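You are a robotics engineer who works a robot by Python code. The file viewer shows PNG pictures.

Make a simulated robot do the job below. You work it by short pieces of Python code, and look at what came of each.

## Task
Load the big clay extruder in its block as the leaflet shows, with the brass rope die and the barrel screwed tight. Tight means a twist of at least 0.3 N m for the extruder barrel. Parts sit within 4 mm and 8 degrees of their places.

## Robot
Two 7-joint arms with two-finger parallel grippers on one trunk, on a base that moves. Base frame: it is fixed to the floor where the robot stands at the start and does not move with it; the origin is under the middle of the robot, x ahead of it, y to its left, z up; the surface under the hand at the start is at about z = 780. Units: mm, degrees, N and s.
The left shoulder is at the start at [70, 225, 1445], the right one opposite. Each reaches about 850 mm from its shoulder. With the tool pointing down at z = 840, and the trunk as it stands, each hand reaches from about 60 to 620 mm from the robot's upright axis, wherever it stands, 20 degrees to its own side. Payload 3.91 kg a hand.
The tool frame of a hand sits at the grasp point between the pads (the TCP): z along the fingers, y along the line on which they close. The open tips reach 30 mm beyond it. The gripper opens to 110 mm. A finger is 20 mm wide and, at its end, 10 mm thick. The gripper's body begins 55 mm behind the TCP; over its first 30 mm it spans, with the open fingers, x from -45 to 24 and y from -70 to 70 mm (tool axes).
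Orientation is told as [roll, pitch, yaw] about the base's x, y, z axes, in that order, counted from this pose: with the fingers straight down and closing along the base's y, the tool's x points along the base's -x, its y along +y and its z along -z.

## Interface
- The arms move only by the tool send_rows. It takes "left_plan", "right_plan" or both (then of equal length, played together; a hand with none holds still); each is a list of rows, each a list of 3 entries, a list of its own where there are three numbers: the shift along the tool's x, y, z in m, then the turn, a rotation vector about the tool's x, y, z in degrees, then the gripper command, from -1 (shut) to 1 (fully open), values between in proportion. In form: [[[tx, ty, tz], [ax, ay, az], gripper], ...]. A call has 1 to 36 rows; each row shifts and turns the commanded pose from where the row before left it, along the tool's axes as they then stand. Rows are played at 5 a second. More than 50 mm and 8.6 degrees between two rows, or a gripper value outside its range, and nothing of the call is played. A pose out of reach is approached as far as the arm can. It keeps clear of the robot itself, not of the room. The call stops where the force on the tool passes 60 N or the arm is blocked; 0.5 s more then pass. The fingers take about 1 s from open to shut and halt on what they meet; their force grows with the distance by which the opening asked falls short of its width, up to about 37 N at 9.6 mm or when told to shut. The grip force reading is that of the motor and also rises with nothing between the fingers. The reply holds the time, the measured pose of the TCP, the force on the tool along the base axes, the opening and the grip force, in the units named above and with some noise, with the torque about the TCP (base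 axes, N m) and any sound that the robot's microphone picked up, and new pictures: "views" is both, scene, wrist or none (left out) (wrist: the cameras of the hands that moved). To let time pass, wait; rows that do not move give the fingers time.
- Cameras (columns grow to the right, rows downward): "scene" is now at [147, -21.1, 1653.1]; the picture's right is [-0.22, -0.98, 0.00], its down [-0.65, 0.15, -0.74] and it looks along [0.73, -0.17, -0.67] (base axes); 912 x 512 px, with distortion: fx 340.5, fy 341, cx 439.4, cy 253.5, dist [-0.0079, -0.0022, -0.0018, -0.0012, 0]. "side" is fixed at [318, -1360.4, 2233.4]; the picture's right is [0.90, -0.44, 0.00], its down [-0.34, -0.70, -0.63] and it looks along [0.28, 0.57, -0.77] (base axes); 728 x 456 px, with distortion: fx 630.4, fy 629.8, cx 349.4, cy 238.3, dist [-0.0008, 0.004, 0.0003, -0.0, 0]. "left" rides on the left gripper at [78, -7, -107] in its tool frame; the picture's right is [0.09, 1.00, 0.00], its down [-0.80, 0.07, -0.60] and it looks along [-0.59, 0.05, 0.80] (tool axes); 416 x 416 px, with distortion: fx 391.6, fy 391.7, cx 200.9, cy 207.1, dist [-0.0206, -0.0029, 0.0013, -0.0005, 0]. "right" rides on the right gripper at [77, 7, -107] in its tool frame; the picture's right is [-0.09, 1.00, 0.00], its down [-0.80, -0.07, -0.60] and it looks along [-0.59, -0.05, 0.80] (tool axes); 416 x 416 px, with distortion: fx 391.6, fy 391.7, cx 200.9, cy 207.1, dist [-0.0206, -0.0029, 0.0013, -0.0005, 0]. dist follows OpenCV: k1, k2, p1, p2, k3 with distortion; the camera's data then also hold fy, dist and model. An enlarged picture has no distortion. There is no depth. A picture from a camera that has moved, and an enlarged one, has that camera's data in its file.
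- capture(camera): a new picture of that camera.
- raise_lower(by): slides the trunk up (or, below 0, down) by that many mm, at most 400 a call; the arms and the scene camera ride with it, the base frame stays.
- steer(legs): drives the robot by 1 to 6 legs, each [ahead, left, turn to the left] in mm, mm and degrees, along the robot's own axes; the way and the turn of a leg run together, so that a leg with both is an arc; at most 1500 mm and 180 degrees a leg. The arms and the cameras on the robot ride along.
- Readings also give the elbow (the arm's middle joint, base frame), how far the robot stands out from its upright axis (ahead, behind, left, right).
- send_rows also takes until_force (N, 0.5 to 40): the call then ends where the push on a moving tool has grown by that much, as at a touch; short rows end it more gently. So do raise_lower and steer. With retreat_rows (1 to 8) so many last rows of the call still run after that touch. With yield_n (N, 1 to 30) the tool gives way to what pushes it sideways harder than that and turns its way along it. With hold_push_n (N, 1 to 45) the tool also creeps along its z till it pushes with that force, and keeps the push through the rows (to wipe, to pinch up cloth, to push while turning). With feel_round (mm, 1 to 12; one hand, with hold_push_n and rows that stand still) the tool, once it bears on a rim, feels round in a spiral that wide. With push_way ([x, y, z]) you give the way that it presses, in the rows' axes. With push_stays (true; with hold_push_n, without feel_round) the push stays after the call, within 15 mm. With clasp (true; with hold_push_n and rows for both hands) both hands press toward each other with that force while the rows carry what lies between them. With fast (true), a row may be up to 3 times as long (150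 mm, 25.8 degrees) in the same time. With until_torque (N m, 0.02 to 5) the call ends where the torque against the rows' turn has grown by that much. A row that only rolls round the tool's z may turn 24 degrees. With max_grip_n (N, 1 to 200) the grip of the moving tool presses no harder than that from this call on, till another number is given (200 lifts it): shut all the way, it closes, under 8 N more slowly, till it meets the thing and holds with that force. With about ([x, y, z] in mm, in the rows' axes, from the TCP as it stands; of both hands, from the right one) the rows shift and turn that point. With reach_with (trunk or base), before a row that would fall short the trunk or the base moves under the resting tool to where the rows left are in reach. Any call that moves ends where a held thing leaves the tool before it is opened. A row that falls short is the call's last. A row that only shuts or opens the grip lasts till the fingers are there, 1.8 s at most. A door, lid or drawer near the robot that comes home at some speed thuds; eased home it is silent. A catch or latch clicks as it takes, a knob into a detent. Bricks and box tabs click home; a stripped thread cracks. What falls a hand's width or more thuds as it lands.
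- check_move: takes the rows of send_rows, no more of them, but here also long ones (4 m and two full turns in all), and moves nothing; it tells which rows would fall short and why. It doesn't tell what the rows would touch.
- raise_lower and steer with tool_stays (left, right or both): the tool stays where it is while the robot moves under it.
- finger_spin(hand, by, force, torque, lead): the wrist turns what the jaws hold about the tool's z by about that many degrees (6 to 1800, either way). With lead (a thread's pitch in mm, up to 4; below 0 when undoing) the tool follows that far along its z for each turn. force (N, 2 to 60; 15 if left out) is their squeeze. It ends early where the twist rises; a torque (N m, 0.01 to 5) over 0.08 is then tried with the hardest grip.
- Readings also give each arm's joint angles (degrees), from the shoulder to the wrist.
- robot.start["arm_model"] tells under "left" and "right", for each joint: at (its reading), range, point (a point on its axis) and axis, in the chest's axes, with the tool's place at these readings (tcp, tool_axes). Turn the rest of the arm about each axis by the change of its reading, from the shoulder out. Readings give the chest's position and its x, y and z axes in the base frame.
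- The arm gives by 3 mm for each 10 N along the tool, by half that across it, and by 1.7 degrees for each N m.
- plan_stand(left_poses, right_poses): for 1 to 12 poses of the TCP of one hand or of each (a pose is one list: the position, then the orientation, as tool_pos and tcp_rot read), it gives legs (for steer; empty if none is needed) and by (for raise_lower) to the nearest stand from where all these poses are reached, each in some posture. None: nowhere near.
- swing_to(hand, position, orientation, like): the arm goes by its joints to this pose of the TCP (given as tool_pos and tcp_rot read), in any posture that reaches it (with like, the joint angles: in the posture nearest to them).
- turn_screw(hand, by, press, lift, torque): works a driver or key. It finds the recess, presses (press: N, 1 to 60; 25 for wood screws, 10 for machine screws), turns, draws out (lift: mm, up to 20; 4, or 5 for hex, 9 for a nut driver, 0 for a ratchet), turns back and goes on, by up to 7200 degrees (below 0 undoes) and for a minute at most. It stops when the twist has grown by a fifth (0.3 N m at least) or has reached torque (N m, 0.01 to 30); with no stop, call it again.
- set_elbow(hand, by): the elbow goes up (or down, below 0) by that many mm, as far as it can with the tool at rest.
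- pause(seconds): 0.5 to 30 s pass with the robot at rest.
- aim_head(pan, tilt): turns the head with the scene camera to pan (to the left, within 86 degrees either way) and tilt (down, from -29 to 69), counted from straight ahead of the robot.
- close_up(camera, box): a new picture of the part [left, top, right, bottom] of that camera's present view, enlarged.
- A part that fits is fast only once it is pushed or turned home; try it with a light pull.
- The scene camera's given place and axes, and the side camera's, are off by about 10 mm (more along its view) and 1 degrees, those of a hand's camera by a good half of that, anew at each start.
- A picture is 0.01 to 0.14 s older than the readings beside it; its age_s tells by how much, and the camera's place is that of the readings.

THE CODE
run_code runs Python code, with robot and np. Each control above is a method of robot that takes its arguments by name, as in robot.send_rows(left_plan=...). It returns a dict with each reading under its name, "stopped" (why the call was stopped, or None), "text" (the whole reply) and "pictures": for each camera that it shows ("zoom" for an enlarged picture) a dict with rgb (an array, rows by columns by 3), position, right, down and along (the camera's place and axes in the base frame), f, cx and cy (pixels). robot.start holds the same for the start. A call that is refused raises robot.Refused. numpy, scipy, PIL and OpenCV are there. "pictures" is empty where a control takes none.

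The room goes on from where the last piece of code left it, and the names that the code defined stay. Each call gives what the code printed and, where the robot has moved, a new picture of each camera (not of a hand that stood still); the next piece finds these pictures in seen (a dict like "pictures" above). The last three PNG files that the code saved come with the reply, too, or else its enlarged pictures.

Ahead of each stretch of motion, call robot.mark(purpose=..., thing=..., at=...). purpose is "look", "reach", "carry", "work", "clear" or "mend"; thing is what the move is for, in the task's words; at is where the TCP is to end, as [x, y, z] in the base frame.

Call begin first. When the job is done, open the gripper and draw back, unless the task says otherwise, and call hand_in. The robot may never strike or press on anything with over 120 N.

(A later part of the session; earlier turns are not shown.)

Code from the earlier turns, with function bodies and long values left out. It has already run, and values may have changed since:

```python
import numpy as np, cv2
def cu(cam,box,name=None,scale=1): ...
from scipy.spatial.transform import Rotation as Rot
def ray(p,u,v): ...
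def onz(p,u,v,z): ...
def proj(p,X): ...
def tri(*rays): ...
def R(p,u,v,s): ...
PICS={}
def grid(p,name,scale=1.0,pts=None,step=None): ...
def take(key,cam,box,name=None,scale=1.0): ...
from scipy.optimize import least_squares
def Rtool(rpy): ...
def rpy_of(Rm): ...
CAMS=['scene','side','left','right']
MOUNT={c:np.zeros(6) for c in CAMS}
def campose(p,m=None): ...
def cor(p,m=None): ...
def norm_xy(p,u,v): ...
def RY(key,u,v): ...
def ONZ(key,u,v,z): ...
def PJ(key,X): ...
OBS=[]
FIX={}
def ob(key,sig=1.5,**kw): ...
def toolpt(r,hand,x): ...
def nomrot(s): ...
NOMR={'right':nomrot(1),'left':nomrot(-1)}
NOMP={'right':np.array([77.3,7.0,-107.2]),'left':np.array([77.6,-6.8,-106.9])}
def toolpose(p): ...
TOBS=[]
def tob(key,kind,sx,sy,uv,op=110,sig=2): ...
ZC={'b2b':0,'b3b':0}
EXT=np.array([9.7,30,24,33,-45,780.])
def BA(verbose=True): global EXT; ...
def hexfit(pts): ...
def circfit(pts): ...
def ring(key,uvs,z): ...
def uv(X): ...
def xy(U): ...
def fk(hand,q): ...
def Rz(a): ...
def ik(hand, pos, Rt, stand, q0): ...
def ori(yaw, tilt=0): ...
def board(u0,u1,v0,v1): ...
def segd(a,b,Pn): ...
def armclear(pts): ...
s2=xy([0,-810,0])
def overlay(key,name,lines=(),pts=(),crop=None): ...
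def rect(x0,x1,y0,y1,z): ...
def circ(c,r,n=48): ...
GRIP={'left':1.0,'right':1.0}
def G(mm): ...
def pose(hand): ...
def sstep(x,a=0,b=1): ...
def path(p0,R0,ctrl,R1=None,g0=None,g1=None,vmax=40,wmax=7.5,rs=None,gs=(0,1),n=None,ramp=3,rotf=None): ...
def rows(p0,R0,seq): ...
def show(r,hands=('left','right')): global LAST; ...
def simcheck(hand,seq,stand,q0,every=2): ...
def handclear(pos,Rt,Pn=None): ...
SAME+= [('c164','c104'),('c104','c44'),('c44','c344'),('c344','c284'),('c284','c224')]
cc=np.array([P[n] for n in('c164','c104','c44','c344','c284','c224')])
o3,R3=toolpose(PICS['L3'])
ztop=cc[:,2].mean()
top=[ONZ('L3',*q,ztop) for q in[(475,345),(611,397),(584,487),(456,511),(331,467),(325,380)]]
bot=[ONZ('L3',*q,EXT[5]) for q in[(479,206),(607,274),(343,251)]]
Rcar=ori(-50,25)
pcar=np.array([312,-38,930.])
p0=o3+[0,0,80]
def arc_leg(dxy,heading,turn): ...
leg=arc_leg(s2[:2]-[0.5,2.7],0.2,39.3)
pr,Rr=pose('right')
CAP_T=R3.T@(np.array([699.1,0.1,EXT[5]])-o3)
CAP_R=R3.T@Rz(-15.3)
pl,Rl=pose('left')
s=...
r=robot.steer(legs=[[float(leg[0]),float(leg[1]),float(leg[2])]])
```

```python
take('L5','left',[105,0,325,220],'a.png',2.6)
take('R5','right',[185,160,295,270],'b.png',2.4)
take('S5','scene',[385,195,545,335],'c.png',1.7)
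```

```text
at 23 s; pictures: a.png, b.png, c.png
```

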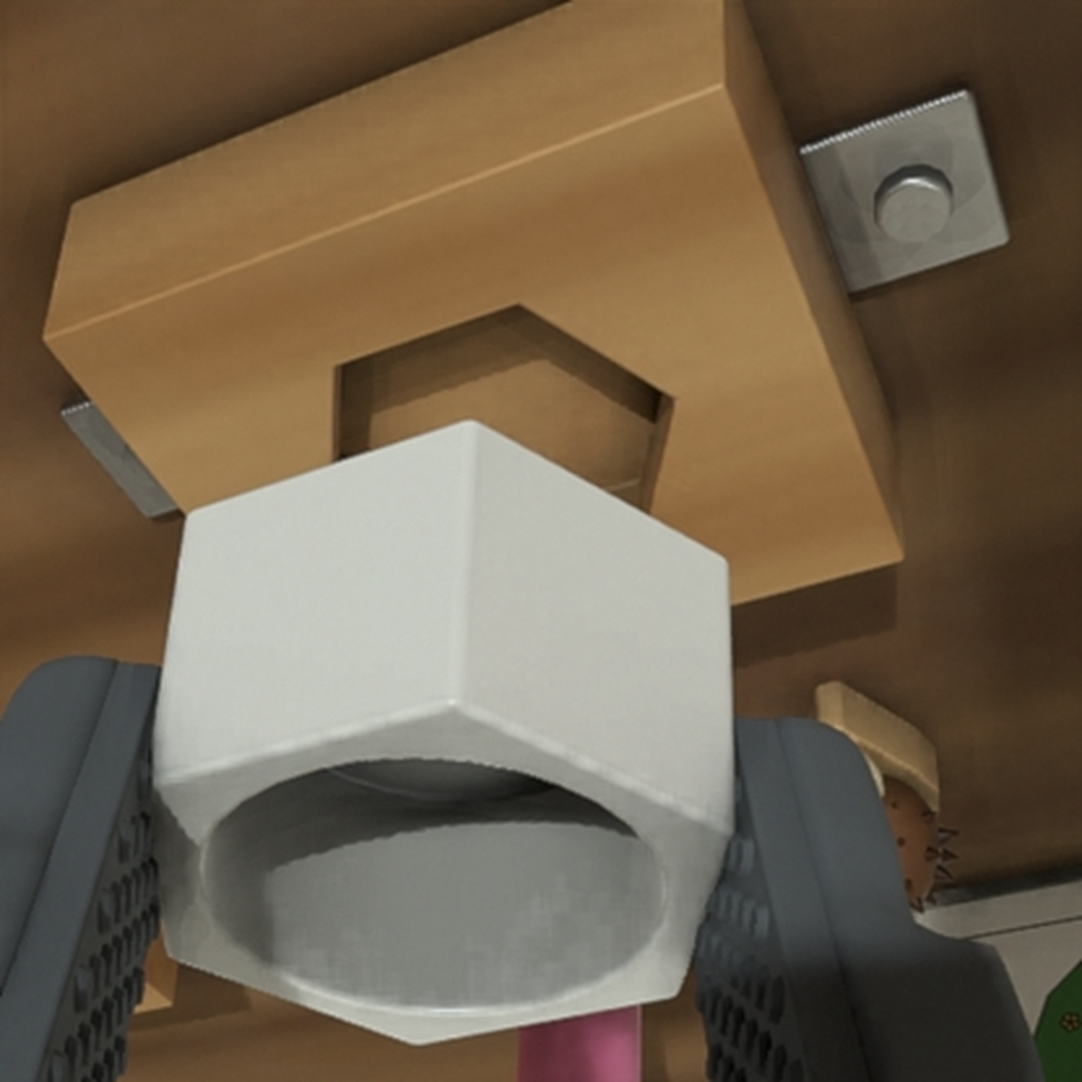

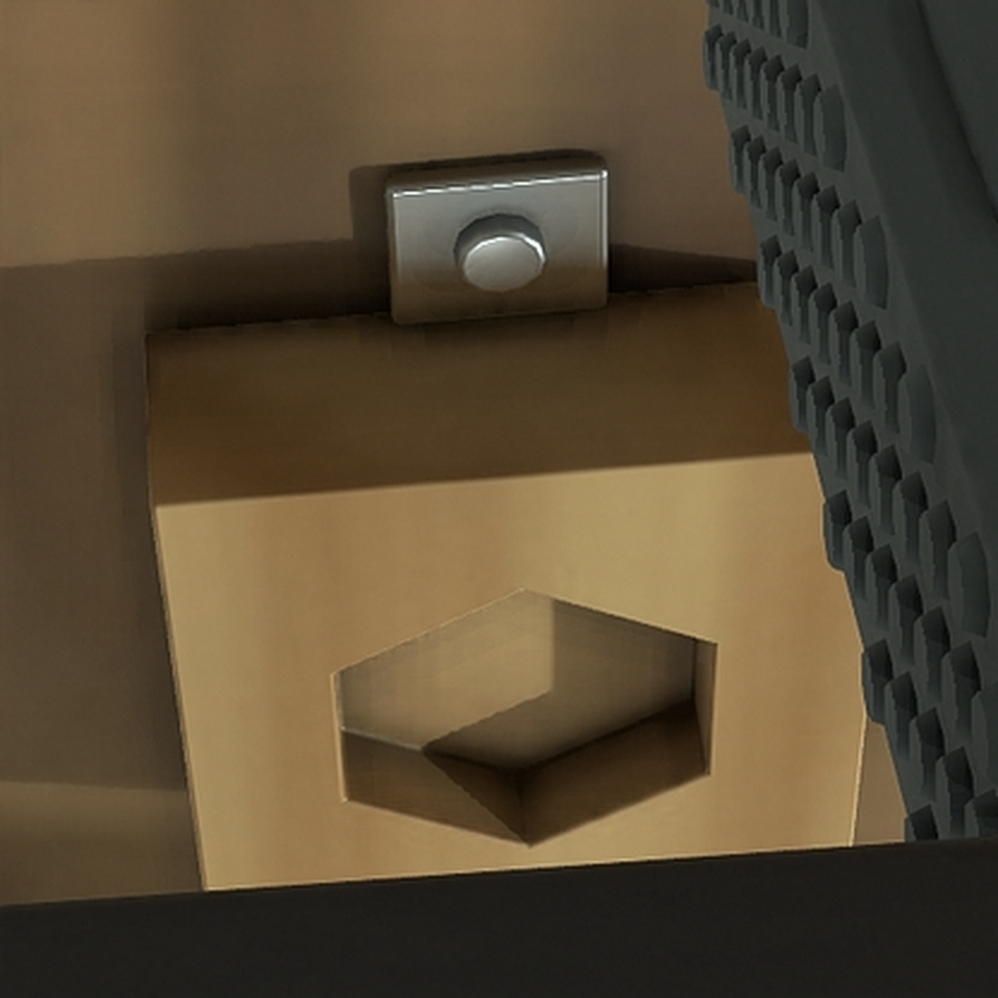

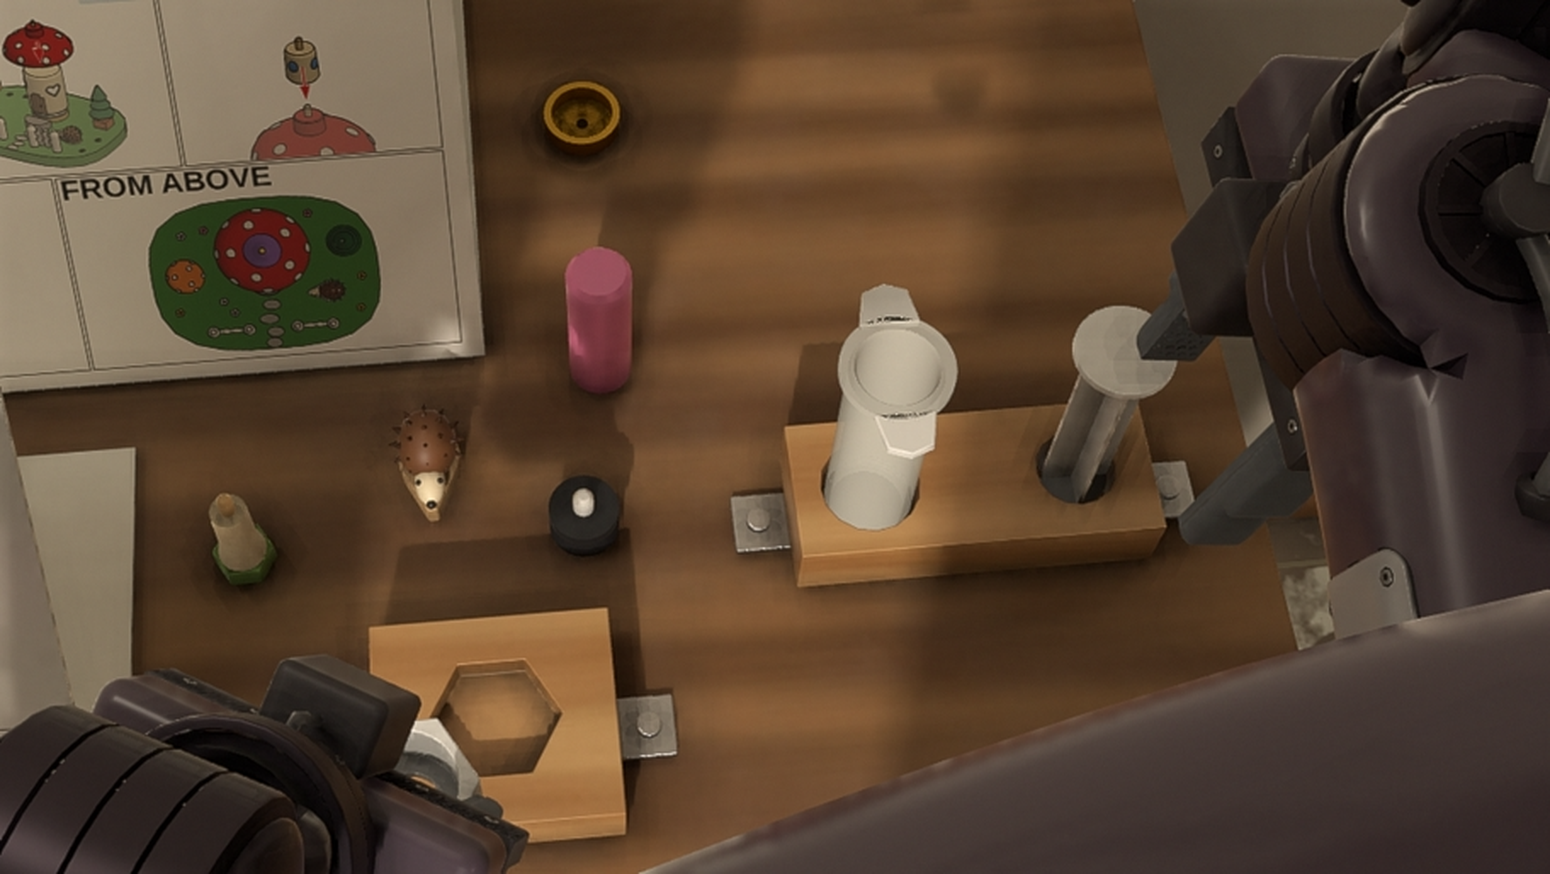

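```python
ob('sd1',sig=2,p50=(478,254),p350=(562,326),p290=(531,429),p230=(416,458),p170=(331,385),p110=(363,284),boltL=(265,240),boltR=(641,567))
ob('sc1',sig=2,p350=(515,453),p290=(564,470),p230=(583,510),p170=(553,531),p110=(502,512),p50=(485,473))
ob('S5',sig=1.5,p50=(458,662),p350=(526,658),p290=(562,713),p230=(534,772),b4=(369,628),b1=(608,607),b2=(625,816),b2b=(625,834),boltR=(648,723),clay=(598,271),barrel=(897,367),plunger=(1125,351),die=(582,114),pist=(583,496))
ob('sd3',sig=2,die=(858,159))
ob('R5',sig=3,p290=(523,589),p230=(718,643),p170=(711,774),p110=(531,847),p50=(343,803),p350=(331,677),b1=(156,506),b1b=(146,335),boltR=(502,260))
ob('L5',sig=3,p170=(520,304),p110=(677,398),p230=(334,366),b3=(724,84),b2=(43,339),b2b=(72,203),b4=(904,558),boltL=(913,208))
SAME+=[('b1',n) for n in('p50','p350','p290','p230','p170','p110')]+[('boltL','boltR')]
SHOT={}
def sid(p): return (p['cam'],)+tuple(np.round(p['position'],1))
_cp0=campose
def campose(p,m=None):
    if m is None: m=MOUNT[p['cam']]+SHOT.get(sid(p),0)
    return _cp0(p,m)
def BA(verbose=True):
    global EXT
    names=sorted({o[1] for o in OBS}-set(FIX))
    names=[n for n in names if len({sid(PICS[o[0]]) for o in OBS if o[1]==n})>1]
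    use=[o for o in OBS if o[1] in names or o[1] in FIX]
    X0=np.array([tri(*[RY(o[0],*o[2]) for o in use if o[1]==n])[0] for n in names])
    xy_=np.array([norm_xy(PICS[o[0]],*o[2]) for o in use]); txy=np.array([norm_xy(PICS[o[0]],*o[5]) for o in TOBS])
    pri=np.array([[.7,.7,.7,7,7,16]]*2+[[.45,.45,.45,3.5,3.5,9]]*2)
    shots=sorted({sid(PICS[o[0]]) for o in use}); sp={sid(PICS[o[0]]):PICS[o[0]] for o in use}
    B=[_cp0(sp[s],np.zeros(6)) for s in shots]; Bo=np.array([b[0] for b in B]);BR=np.array([b[1] for b in B]); ci=np.array([CAMS.index(s[0]) for s in shots])
    sps=np.array([[1e-3]*6 if s[0]=='side' else [.1,.1,.1,.8,.8,.8] for s in shots])
    oi=np.array([shots.index(sid(PICS[o[0]])) for o in use]); ni=np.array([names.index(o[1]) for o in use])
    w=np.array([PICS[o[0]]['f']*PICS[o[0]].get('scale',1)/o[3] for o in use]); tw=np.array([PICS[o[0]]['f']*PICS[o[0]].get('scale',1)/o[6] for o in TOBS])
    tc=np.array([CAMS.index(PICS[o[0]]['cam']) for o in TOBS]); tR=np.array([NOMR[CAMS[c]] for c in tc]); tP=np.array([NOMP[CAMS[c]] for c in tc])
    tip=np.array([o[1]=='tip' for o in TOBS]); sx,sy,op=[np.array([o[j] for o in TOBS],float) for j in(2,3,4)]
    nS=len(shots); zc=[(names.index(n),h) for n,h in ZC.items() if n in names]; sm=[(names.index(a),names.index(b)) for a,b in SAME if a in names and b in names]
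    def res(x):
        M=x[:24].reshape(4,6); E=x[24:30]; Sx=x[30:30+6*nS].reshape(nS,6); X=x[30+6*nS:].reshape(-1,3)
        m=M[ci]+Sx; o=Bo+np.einsum('nij,nj->ni',BR,m[:,3:]); Rc=BR@Rot.from_rotvec(np.radians(m[:,:3])).as_matrix()
        c=np.einsum('nji,nj->ni',Rc[oi],X[ni]-o[oi]); r1=(c[:,:2]/c[:,2:]-xy_)*w[:,None]
        t=np.where(tip[:,None],np.c_[sx*E[0],sy*op/2,0*sx+E[1]],np.c_[0*sx+E[2],sy*E[3],0*sx+E[4]])
        m=M[tc]; o=tP+np.einsum('nij,nj->ni',tR,m[:,3:]); Rc=tR@Rot.from_rotvec(np.radians(m[:,:3])).as_matrix()
        c=np.einsum('nji,nj->ni',Rc,t-o); r2=(c[:,:2]/c[:,2:]-txy)*tw[:,None]
        return np.concatenate([r1.ravel(),r2.ravel(),(E-np.array([9.7,30,24,33,-60,780]))/np.array([.7,.6,3,20,20,3]),[(X[i,2]-E[5]-h)/.5 for i,h in zc],[(X[a,2]-X[b,2])/.3 for a,b in sm],(M/pri).ravel(),(Sx/sps).ravel()])
    x0=np.concatenate([MOUNT[c] for c in CAMS]+[EXT]+[SHOT.get(s,np.zeros(6)) for s in shots]+[X0.ravel()])
    s=least_squares(res,x0,loss='soft_l1',f_scale=2,x_scale='jac')
    for i,c in enumerate(CAMS): MOUNT[c]=s.x[6*i:6*i+6].copy()
    EXT=s.x[24:30].copy()
    for i,k in enumerate(shots): SHOT[k]=s.x[30+6*i:36+6*i].copy()
    P=dict(zip(names,s.x[30+6*nS:].reshape(-1,3))); sd=np.sqrt(np.diag(np.linalg.inv(s.jac.T@s.jac)))
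    if verbose:
        for i,c in enumerate(CAMS): print(c,np.round(MOUNT[c],2).tolist(),np.round(sd[6*i:6*i+6],2).tolist())
        print('ext',EXT,sd[24:30])
        for k in shots: print('  shot',k[0],np.round(k[1:]),SHOT[k])
        for o,r in zip(use+TOBS,s.fun[:2*len(use+TOBS)].reshape(-1,2)):
            if np.linalg.norm(r)>2: print('  res',o[:2],r*o[-1])
    return P,dict(zip(names,sd[30+6*nS:].reshape(-1,3)))
P,SD=BA()
PK=np.array([P[n] for n in('p50','p350','p290','p230','p170','p110')]); print(hexfit(PK),PK[:,2].mean())
for n in('die','clay','pist','barrel','plunger'): print(n,P[n],SD[n])
# held cap pose from the left camera (tool frame)
def cam_in_tool(hand):
    m=MOUNT[hand]; return NOMP[hand]+NOMR[hand]@m[3:],NOMR[hand]@Rot.from_rotvec(np.radians(m[:3])).as_matrix()
def hexpt(a,z,r=23.85): return np.array([r*np.cos(np.radians(a)),r*np.sin(np.radians(a)),z])
co=[(hexpt(180,0),(471,419)),(hexpt(120,0),(729,560)),(hexpt(240,0),(187,515)),(hexpt(180,24.6),(456,705)),(hexpt(120,24.6),(731,835)),(hexpt(60,24.6),(679,996)),(hexpt(0,24.6),(416,1046)),(hexpt(300,24.6),(167,956)),(hexpt(240,24.6),(155,787))]
oc,Rcam=cam_in_tool('left')
def f(x):
    Rm=Rot.from_rotvec(x[3:6]).as_matrix()@CAP_R
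    out=[]
    for X,q in co:
        c=Rcam.T@(x[:3]+Rm@(X*[1,1,x[6]])-oc); out+=list((c[:2]/c[2]-norm_xy(PICS['L5'],*q))*PICS['L5']['f']*2.6/3)
    return np.r_[out,(x[:3]-CAP_T)/1.0]
s=least_squares(f,np.r_[CAP_T,0,0,0,1]); print(CAP_T,s.x[:3],np.degrees(s.x[3:6]),s.x[6]*24.6,s.fun)
```

```text
scene [-1.21, -0.21, 0.14, -1.73, 8.54, -7.1] [0.14, 0.13, 0.1, 2.05, 2.06, 1.46]
side [-0.56, 0.33, 0.91, -3.54, -4.48, 2.17] [0.11, 0.13, 0.09, 4.07, 3.4, 3.05]
left [0.16, -0.08, -0.39, 2.81, -1.11, 9.85] [0.2, 0.1, 0.1, 0.23, 0.61, 0.56]
right [-0.07, 0.12, 0.27, 3.23, 3.4, 1.71] [0.15, 0.14, 0.1, 0.42, 0.54, 0.57]
ext [  9.49  29.62  22.6   24.82 -62.99 780.94] [0.1  0.6  1.36 0.68 1.27 1.  ]
  shot left [ 366.  210. 1066.] [-0.04 -0.01 -0.03 -0.18  0.73 -0.32]
  shot left [ 421. -590.  998.] [ 0.05  0.03 -0.01  0.33 -0.67 -0.7 ]
  shot left [575.  30. 931.] [ 0.01 -0.01  0.02  0.07 -0.11 -0.08]
  shot right [ 275. -420. 1128.] [ 0.01 -0.03  0.03 -0.07 -0.28 -0.29]
  shot right [ 319. -192. 1068.] [-0.03  0.02 -0.06 -0.06  0.2   0.25]
  shot right [ 746. -922. 1048.] [ 0.03 -0.04  0.02 -0.39 -0.29 -0.04]
  shot scene [ 123.  -33. 1626.] [-0.01  0.01  0.02 -0.24  0.01 -0.14]
  shot scene [ 147.  -21. 1653.] [-0.05 -0.01  0.01  0.23  0.3  -0.16]
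  shot scene [ 381. -720. 1546.] [ 0.03 -0.   -0.02 -0.01 -0.21  0.28]
  shot side [  318. -1360.  2233.] [-0.  0.  0. -0. -0.  0.]
  res ('sd4', 'c224') [-0.9   3.95]
  res ('R1', 'tip') [ 5.31 -0.43]
  res ('R1', 'tip') [3.13 4.7 ]
(array([ 612.2 , -611.47]), array([25.23, 25.28, 25.01, 25.2 , 25.18, 25.1 ]), np.float64(-10.607664638432487), np.float64(43.58610828050216)) 805.6262748493568
die [ 891.75 -570.26  789.53] [1.6  1.4  2.65]
clay [ 775.66 -608.73  857.62] [0.96 0.82 1.3 ]
pist [ 705.68 -620.2   807.99] [0.9  0.8  1.28]
barrel [ 737.02 -726.17  903.52] [1.04 0.88 1.37]
plunger [ 763.14 -801.43  903.07] [1.13 0.96 1.41]
[ 7.64 -0.01 42.14] [ 6.49  0.08 44.95] [0.27 0.62 0.31] 24.90687666774853 [ 0.49  0.57  0.16  0.33 -0.18 -0.32  0.21  0.21  2.18 -0.47 -0.28 -0.07
  0.2  -0.63  0.17  0.55 -2.9  -0.08 -1.15  0.08  2.8 ]
at 23 s; pictures: none, as the robot has not moved
```

```python
CAP_T=s.x[:3].copy(); CAP_R=Rot.from_rotvec(s.x[3:6]).as_matrix()@CAP_R
hk=hexfit(PK); POCK=np.array([hk[0][0],hk[0][1],PK[:,2].mean()]); PYAW=hk[2]
Rput=Rz(PYAW)@CAP_R.T; print(rpy_of(Rput))
phov=POCK+[0,0,5]-Rput@CAP_T
pl,Rl=pose('left')
sq=path(pl,Rl,[phov+[-10,0,60],phov],Rput,-1,None,vmax=30,ramp=3)
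print(len(sq),phov,[handclear(a,b) for a,b,_ in sq[::3]])
robot.mark(purpose="carry",thing="extruder cap",at=(phov-[0,0,15]).round().tolist())
r=robot.send_rows(left_plan=rows(pl,Rl,sq)); show(r,['left'])
o,Rt=pose('left'); print(o,rpy_of(Rt))
take('L6','left',[85,10,305,230],'a.png',2.6)
take('R6','right',[185,160,295,270],'b.png',2.4)
take('S6','scene',[385,280,465,335],'c.png',1.4)
```

```text
[  0.25 -25.79 -10.84]
7 [ 598.68 -609.16  853.92] [[61, 95, 117, 157], [61, 68, 92, 115], [57, 53, 74, 94]]
t 24.8 stopped: None
left [597.9, -611.1, 853.8] [0.3, -25.6, -10.8] F [-1.2, -0.2, -0.2] T [0.0, -0.02, 0.02] open 41.1 grip 29.3 q [-5.9, 5.1, -45.3, 94.6, -2.1, -61.2, -2.5]
left_elbow: [160.6, -555.3, 1064.7] | right_elbow: [395.4, -916.9, 1075.3] | left joints allow a turn about the tool's z of: [310.0, -50.0] | robot x, y, heading: [267.0, -771.4, 39.4] | chest position: [272.1, -772.8, 1364.0]
[ 598.86 -612.11  852.88] [  0.41 -25.7  -10.63]
at 25 s; pictures: scene, left, side, a.png, b.png, c.png
```

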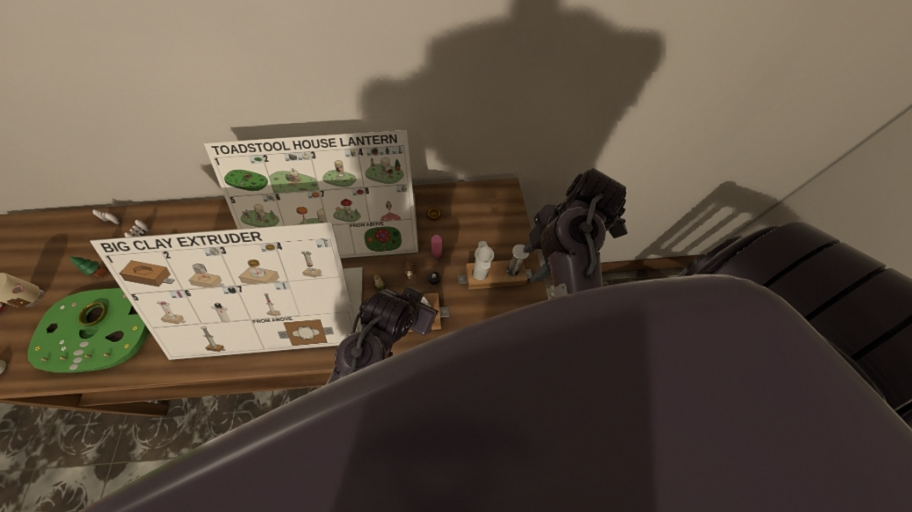

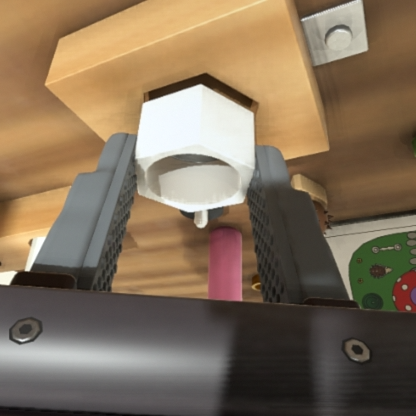

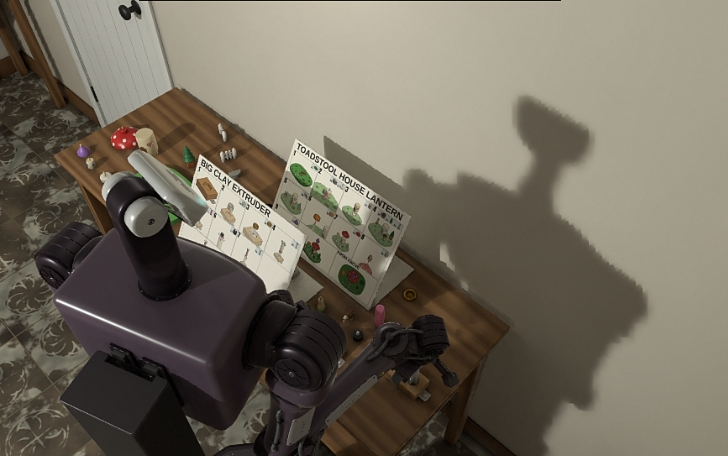

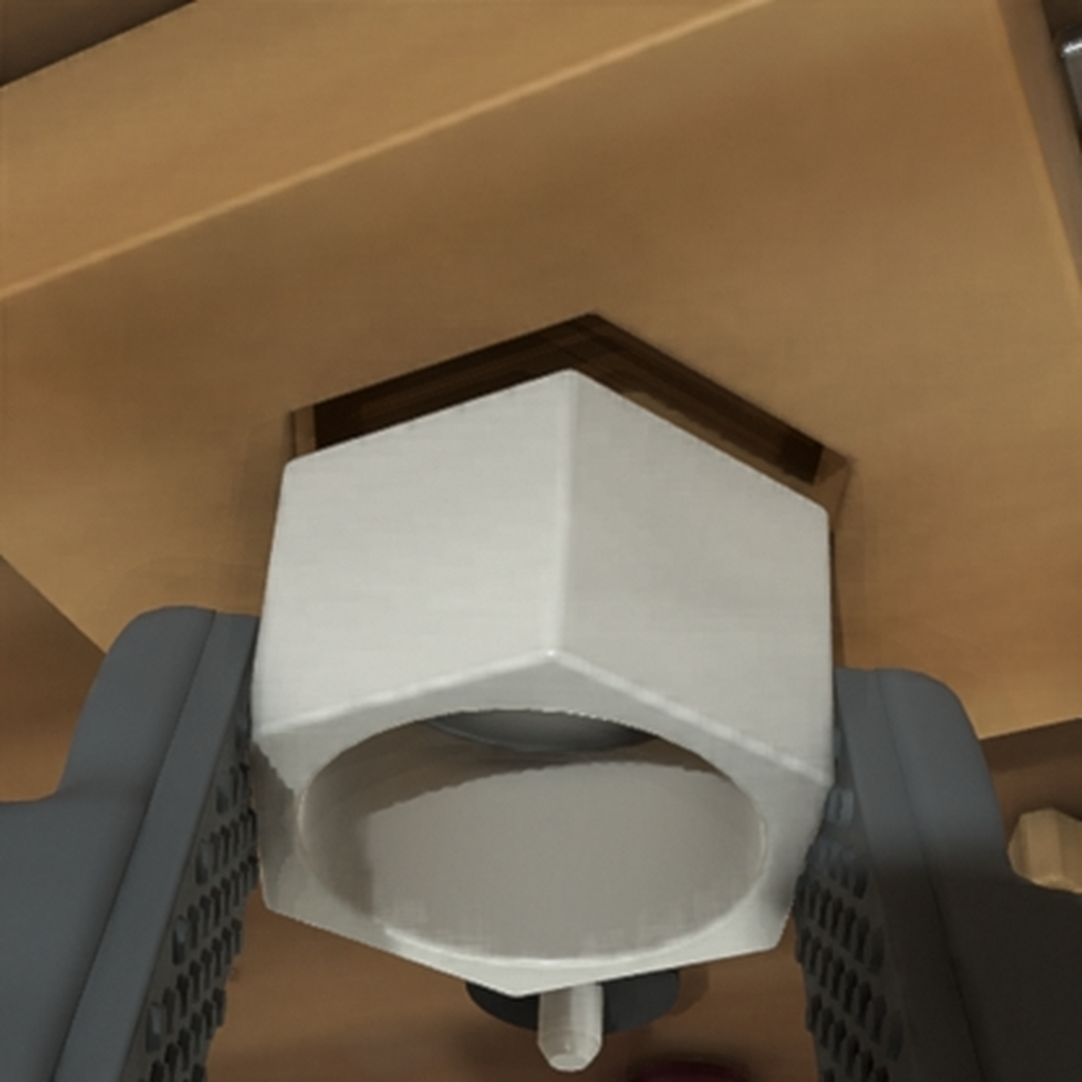

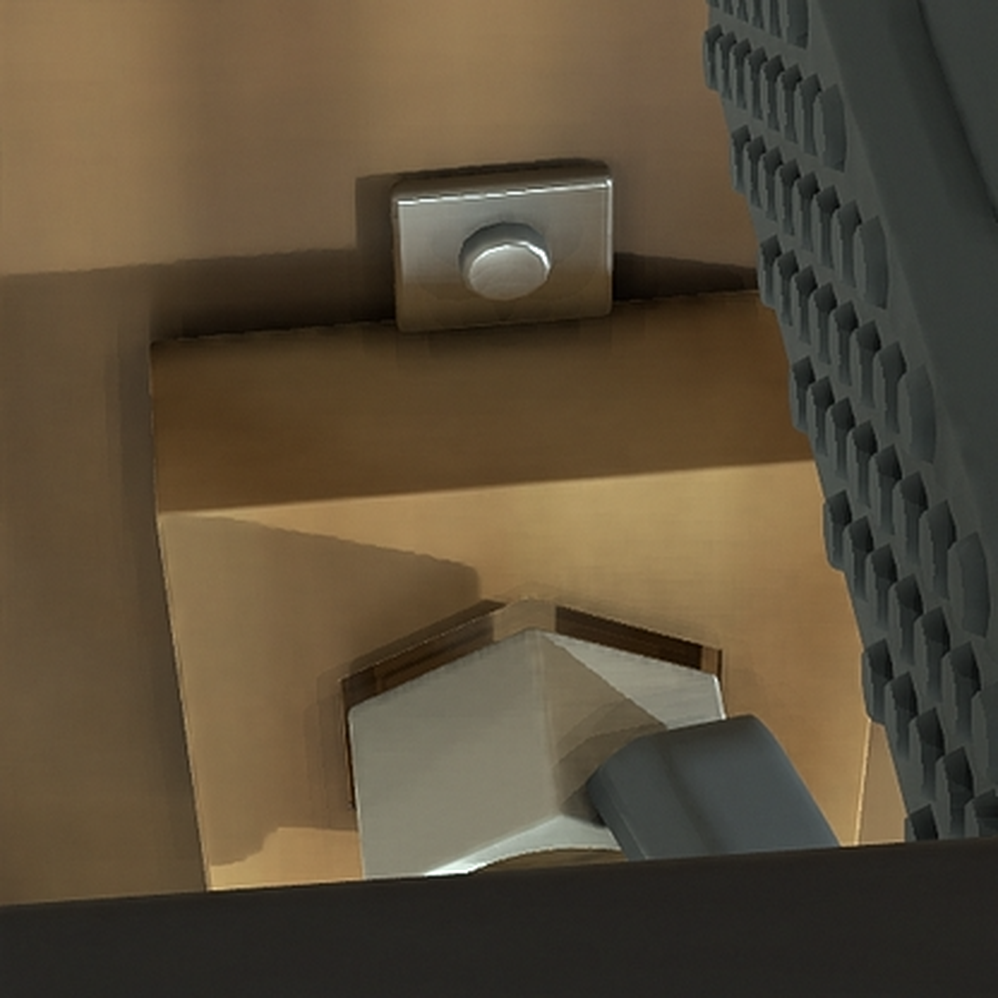

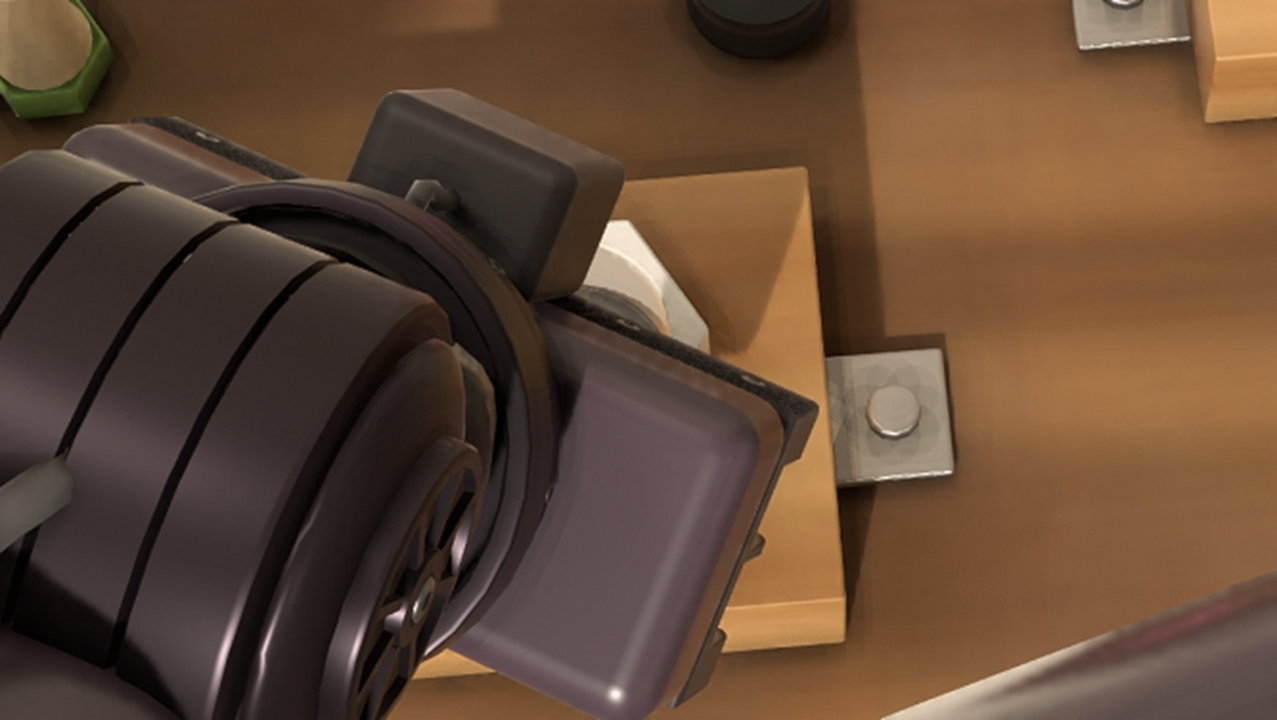

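```python
def localize(key,pts,sig=2.5,tp=2.0):
    p=PICS[key]
    def f(x):
        o,Rc=_cp0(p,MOUNT[p['cam']]+x); out=[]
        for X,q in pts:
            X=P[X] if isinstance(X,str) else np.array(X)
            c=Rc.T@(X-o); out+=list((c[:2]/c[2]-norm_xy(p,*q))*p['f']*p['scale']/sig)
        return np.r_[out,x/np.array([.12,.12,.12,tp,tp,tp])]
    s=least_squares(f,np.zeros(6)); SHOT[sid(p)]=s.x; print(key,'shot',s.x,'res',s.fun[:-6]*sig)
localize('L6',[('p170',(592,313)),('p110',(852,459)),('p230',(290,412))])
localize('R6',[('p290',(528,597)),('p230',(723,651)),('boltR',(507,269)),('b1',(161,514)),('b1b',(151,343))])
kb=[('L6',170,(570,368)),('L6',110,(829,511)),('L6',230,(286,464)),('R6',290,(534,627)),('R6',230,(720,677)),('R6',350,(349,709))]
def f(x):
    return np.concatenate([PJ(k,x[:3]+hexpt(a+x[3],0,x[4]))[0]-q for k,a,q in kb])
s=least_squares(f,np.r_[POCK+[0,0,5],0,23.8]); print(s.x,s.x[:3]-POCK,s.fun)
```

```text
L6 shot [-0.01  0.01  0.01  1.77  0.6  -1.7 ] res [ 0.24 -1.47  0.35  1.18 -0.39  0.48]
Traceback (most recent call last):
  File "code27", line 12, in <module>
    localize('R6',[('p290',(528,597)),('p230',(723,651)),('boltR',(507,269)),('b1',(161,514)),('b1b',(151,343))])
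    ~~~~~~~~^^^^^^^^^^^^^^^^^^^^^^^^^^^^^^^^^^^^^^^^^^^^^^^^^^^^^^^^^^^^^^^^^^^^^^^^^^^^^^^^^^^^^^^^^^^^^^^^^^^^^
  File "code27", line 10, in localize
    s=least_squares(f,np.zeros(6)); SHOT[sid(p)]=s.x; print(key,'shot',s.x,'res',s.fun[:-6]*sig)
  File "code27", line 7, in f
    X=P[X] if isinstance(X,str) else np.array(X)
      ~^^^
KeyError: 'b1b'
at 25 s; pictures: none, as the robot has not moved
```

```python
localize('R6',[('p290',(528,597)),('p230',(723,651)),('boltR',(507,269)),('b1',(161,514))])
kb=[('L6',170,(570,368)),('L6',110,(829,511)),('L6',230,(286,464)),('R6',290,(534,627)),('R6',230,(720,677)),('R6',350,(349,709))]
def f(x):
    return np.concatenate([PJ(k,x[:3]+hexpt(a+x[3],0,x[4]))[0]-q for k,a,q in kb])
s=least_squares(f,np.r_[POCK+[0,0,5],0,23.8]); print(s.x,s.x[:3]-POCK,s.fun)
```

```text
R6 shot [ 0.03 -0.02 -0.01 -0.44 -0.73  1.19] res [ 0.89  0.18 -1.17 -1.08 -0.14  0.87  0.32 -0.14]
[ 612.41 -612.49  809.86   -0.41   24.07] [ 0.21 -1.02  4.24] [ 1.31  1.25 -0.52 -1.26 -1.59 -0.77 -1.19  0.62 -0.19  0.97  0.31 -0.61]
at 25 s; pictures: none, as the robot has not moved
```

```python
def rel(hand,steps,g,R0=None):
    p0,Rt=pose(hand); seq=[];p=p0.copy()
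    for d in steps: p=p+np.array(d,float); seq.append((p.copy(),Rt,g))
    return rows(p0,Rt,seq)
robot.mark(purpose="carry",thing="extruder cap",at=(phov-[0,0,15]).round().tolist())
r=robot.send_rows(left_plan=rel('left',[[-.2,1.0,-1],[0,0,-2.5],[0,0,-3],[0,0,-3],[0,0,-2.5],[0,0,-2],[0,0,-1.5],[0,0,-1.5],[0,0,-1]],-1),until_force=4); show(r,['left'])
o,Rt=pose('left'); print(o,rpy_of(Rt))
take('L7','left',[85,10,305,230],'a.png',2.6)
take('R7','right',[185,160,295,270],'b.png',2.4)
```

```text
t 26.9 stopped: stopped in row 8 (left hand): the force on the tool changed by as much as was asked; the commanded pose now lies on the row's line, as far along as the tool got
left [598.3, -607.5, 839.3] [0.2, -25.6, -10.8] F [0.0, -2.1, -0.9] T [-0.08, -0.04, -0.06] open 41.1 grip 28.9 q [-5.9, 4.9, -44.8, 92.2, -2.6, -58.8, -2.6]
left_elbow: [162.7, -553.4, 1063.8] | right_elbow: [394.1, -915.4, 1072.2] | left joints allow a turn about the tool's z of: [310.0, -40.0] | robot x, y, heading: [267.0, -771.3, 39.4] | chest position: [272.3, -773.1, 1363.9] | stopped in row 8 (left hand): the force on the tool changed by as much as was asked; the commanded pose now lies on the row's line, as far along as the tool got
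[ 598.87 -608.    838.7 ] [  0.23 -25.77 -10.7 ]
at 27 s; pictures: scene, left, side, a.png, b.png
```

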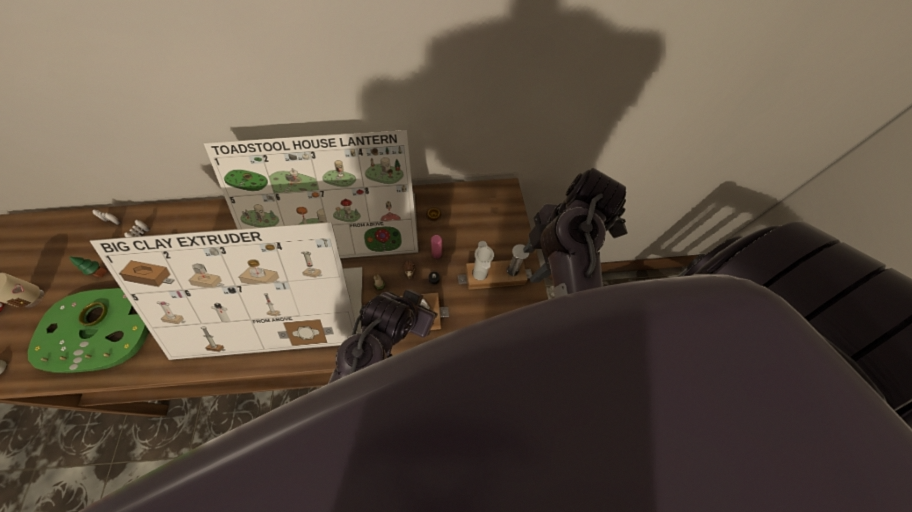

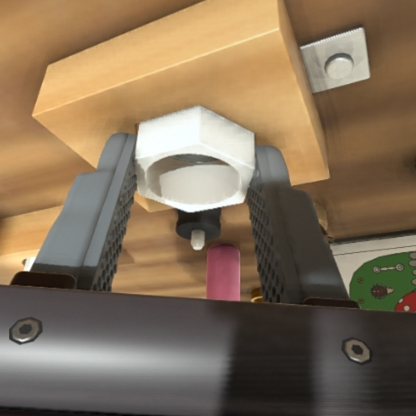

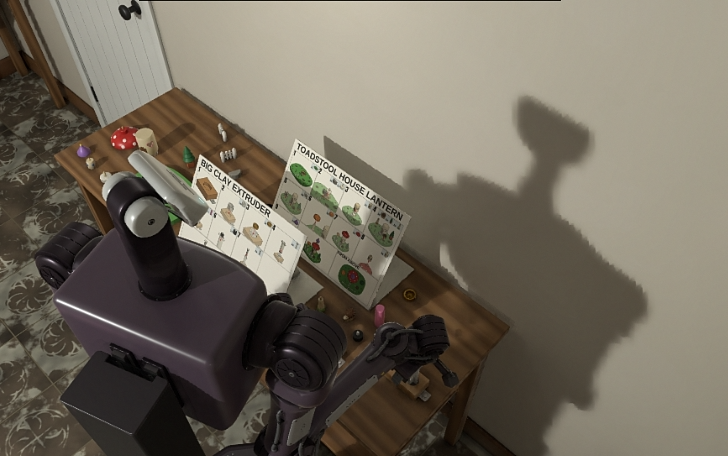

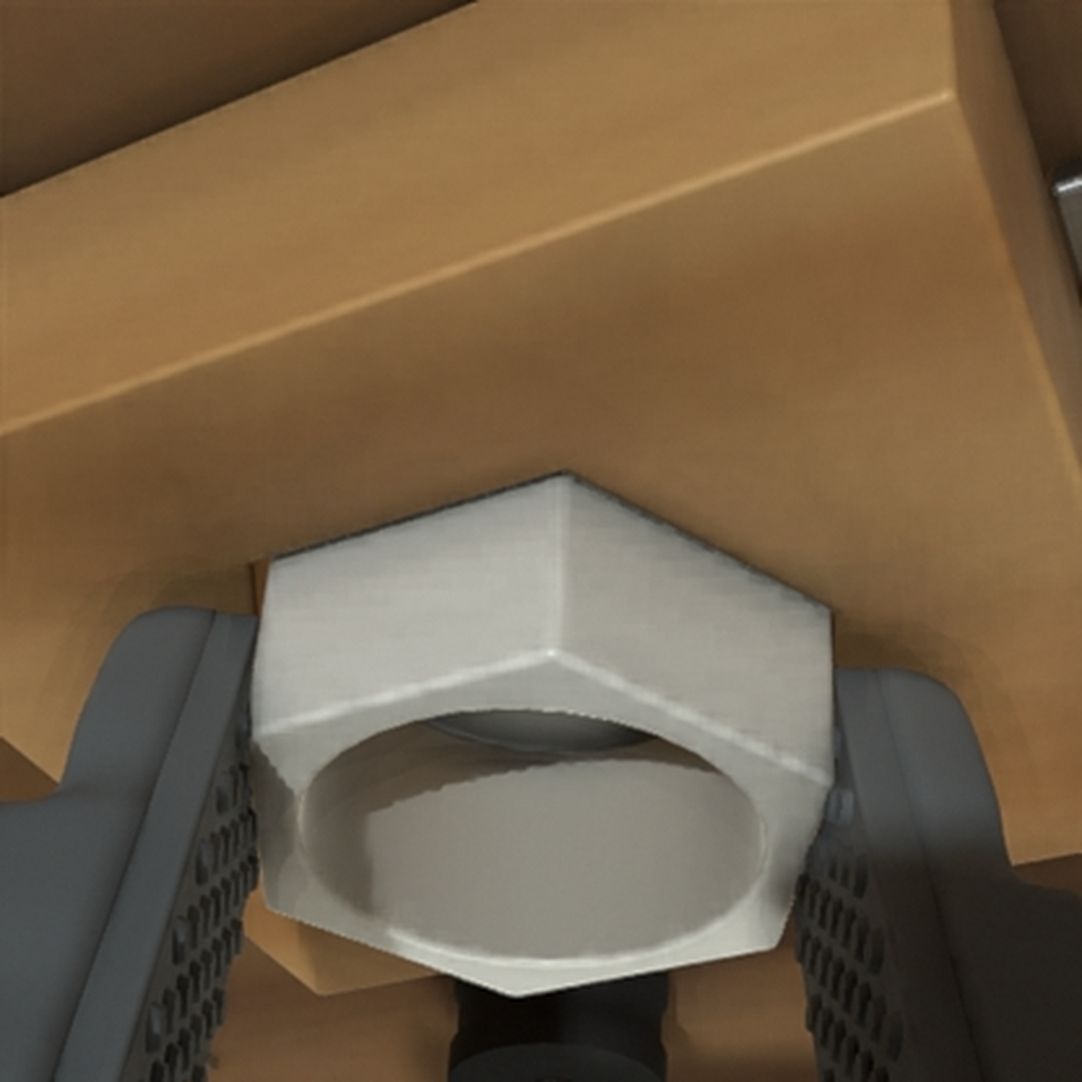

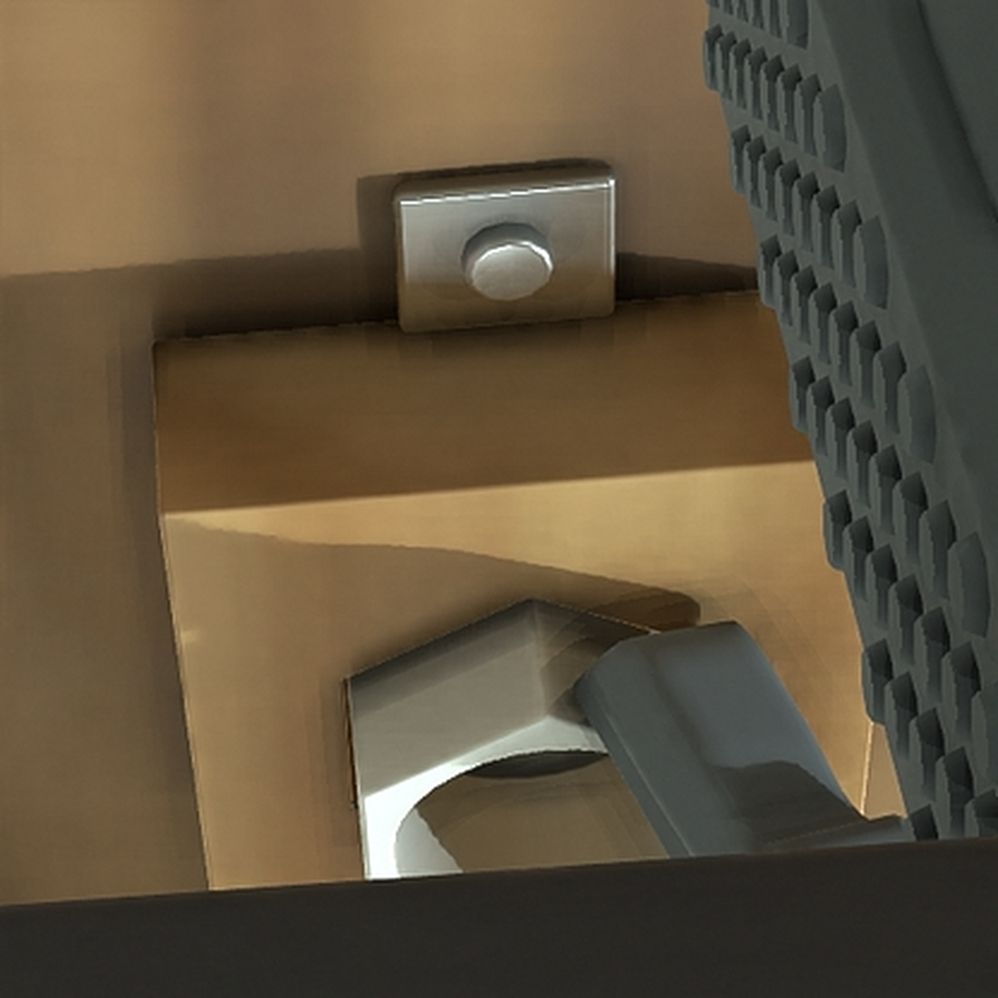

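```python
STAND=(267,-771.3,39.4,1364)
pl,Rl=pose('left');pr,Rr=pose('right')
park=xy([240,-690,900]); Rpark=ori(-13.5,25)
Rd=ori(109.5,12); dtip=np.array([891.75,-570.3,825]); pdh=dtip-30*Rd[:,2]
print(uv(pdh))
sR=path(pr,Rr,[xy([520,-965,975]),xy([650,-860,960]),pdh],Rd,GRIP['right'],None,vmax=36)
sL=path(pl,Rl,[pl+[-8,2,40],park],Rpark,G(56),G(80),n=len(sR),gs=(.3,1))
print(len(sR))
simcheck('right',sR,STAND,LAST['right_joint angles'],1);simcheck('left',sL,STAND,LAST['left_joint angles'],3)
print(robot.check_move(left_plan=rows(pl,Rl,sL),right_plan=rows(pr,Rr,sR))['text'])
```

```text
[ 650.23 -841.5   854.34]
13
0 [  413. -1018.   962.] [ -14.   -7.   23.  121.   33. -111. -125.] 0.0 [498, 398, 398, 376] [255, 281, 283, 363]
1 [  430. -1009.   964.] [ -11.   -6.   21.  119.   32. -111. -122.] 0.0 [488, 388, 387, 360] [240, 265, 267, 347]
2 [ 455. -995.  965.] [  -6.   -4.   19.  115.   31. -111. -119.] 0.0 [473, 370, 361, 334] [218, 241, 241, 323]
3 [ 485. -977.  965.] [  -1.   -3.   17.  110.   30. -110. -116.] 0.0 [455, 343, 331, 304] [191, 212, 211, 295]
4 [ 513. -958.  964.] [   4.   -2.   15.  104.   29. -109. -113.] 0.0 [436, 315, 300, 273] [166, 183, 181, 266]
5 [ 541. -939.  960.] [   9.   -2.   14.   98.   28. -107. -111.] 0.0 [417, 286, 268, 241] [142, 155, 150, 237]
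6 [ 568. -919.  953.] [  14.   -3.   13.   90.   27. -104. -109.] 0.0 [398, 257, 236, 209] [121, 127, 119, 208]
7 [ 594. -899.  943.] [  19.   -3.   13.   82.   26. -100. -108.] 0.0 [379, 227, 204, 177] [101, 104, 89, 180]
8 [ 617. -879.  928.] [  24.   -4.   14.   73.   25.  -95. -106.] 0.0 [361, 198, 171, 145] [81, 84, 63, 156]
9 [ 636. -861.  907.] [  29.   -5.   16.   63.   23.  -89. -105.] 0.0 [346, 171, 140, 117] [63, 66, 45, 136]
10 [ 647. -849.  882.] [  33.   -6.   18.   55.   21.  -83. -103.] 0.0 [338, 152, 118, 98] [51, 53, 33, 124]
11 [ 650. -843.  864.] [  35.   -6.   20.   49.   19.  -79. -102.] 0.0 [334, 142, 108, 90] [46, 47, 27, 118]
12 [ 650. -841.  854.] [  35.   -5.   20.   46.   18.  -77. -102.] 0.0 [333, 138, 105, 88] [45, 46, 25, 116]
0 [ 360. -772.  843.] [ -6.   4. -44.  92.  -3. -60.  -3.] 0.0 [446, 209, 167, 141] [55, 50, 70, 89]
3 [ 337. -757.  869.] [-10.   8. -42. 101.  -5. -63.  -3.] 0.0 [471, 234, 188, 156] [48, 57, 81, 106]
6 [ 301. -731.  885.] [-18.  12. -38. 111.  -9. -65.  -4.] 0.0 [513, 270, 218, 180] [36, 72, 93, 136]
9 [ 262. -705.  895.] [-26.  16. -31. 119. -15. -64.  -3.] 0.0 [559, 307, 251, 211] [48, 103, 117, 172]
12 [ 240. -690.  900.] [-31.  17. -27. 123. -20. -63.  -2.] 0.0 [582, 328, 271, 230] [66, 124, 135, 193]
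every row is in reach
at 27 s; pictures: scene, side
```

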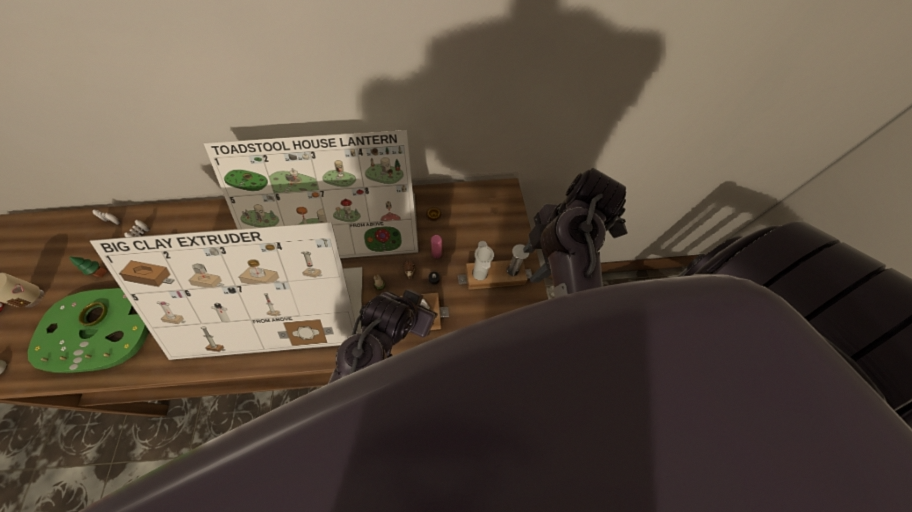

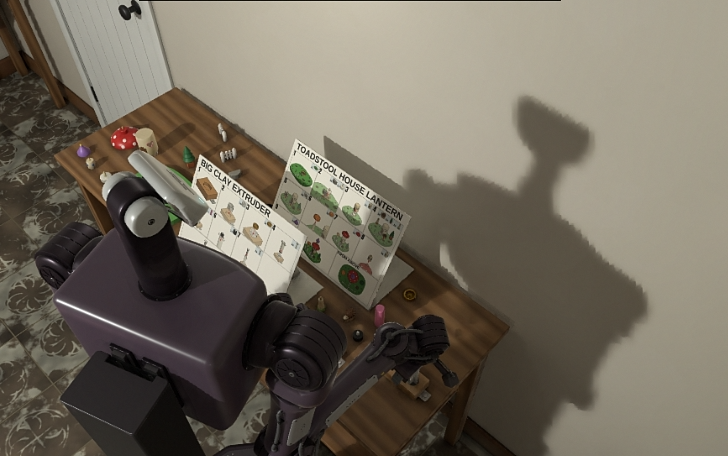

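```python
robot.mark(purpose="clear",thing="extruder cap",at=park.round().tolist())
r=robot.send_rows(left_plan=[[[0,0,0],[0,0,0],G(56)]]); show(r,['left'])
robot.mark(purpose="reach",thing="brass rope die",at=(pdh-[0,0,40]).round().tolist())
r=robot.send_rows(left_plan=rows(pl,Rl,sL),right_plan=rows(pr,Rr,sR)); show(r); GRIP['left']=G(80)
for h in('left','right'):
    o,Rt=pose(h); print(h,o,rpy_of(Rt))
take('R8','right',[110,20,290,200],'a.png',2.4)
take('L8','left',[120,130,280,290],'b.png',2.4)
take('S8','scene',[385,190,505,335],'c.png',1.7)
```

```text
t 27.8 stopped: None
left [595.3, -608.3, 839.1] [0.2, -25.6, -10.8] F [1.2, 0.5, -0.1] T [0.0, 0.0, -0.02] open 56.1 grip 0.1 q [-6.0, 5.0, -44.7, 92.4, -2.7, -59.0, -2.6]
left_mean force: [0.86, -0.73, -0.32] | left_elbow: [161.0, -552.7, 1064.3] | right_mean force: [-0.2, 0.09, -0.23] | right_elbow: [393.7, -917.5, 1074.7] | left joints allow a turn about the tool's z of: [310.0, -40.0] | robot x, y, heading: [267.0, -771.3, 39.4] | chest position: [271.7, -772.7, 1364.0]
t 31.5 stopped: None
left [455.6, -571.6, 899.4] [-0.1, -24.8, -13.3] F [-0.2, 0.3, -1.0] T [0.0, 0.01, -0.02] open 80.0 grip 0.0 q [-31.6, 18.8, -27.3, 123.4, -18.3, -62.4, -1.8]
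right [893.3, -579.0, 853.4] [-0.1, -11.8, 109.4] F [-0.4, 0.6, -0.2] T [0.04, -0.02, 0.03] open 55.9 grip 0.0 q [35.1, -7.0, 20.9, 47.7, 24.7, -76.7, -108.3]
left_elbow: [21.6, -568.8, 1111.1] | right_elbow: [591.9, -763.2, 1133.6] | left joints allow a turn about the tool's z of: [280.0, -70.0] | right joints allow a turn about the tool's z of: [360.0, -240.0] | robot x, y, heading: [267.0, -771.3, 39.4] | chest position: [273.4, -769.9, 1364.6]
left [ 455.77 -571.35  900.43] [ -0.08 -24.91 -13.24]
right [ 892.99 -577.13  852.97] [ -0.18 -12.08 109.45]
at 31 s; pictures: scene, right, left, side, a.png, b.png, c.png
```

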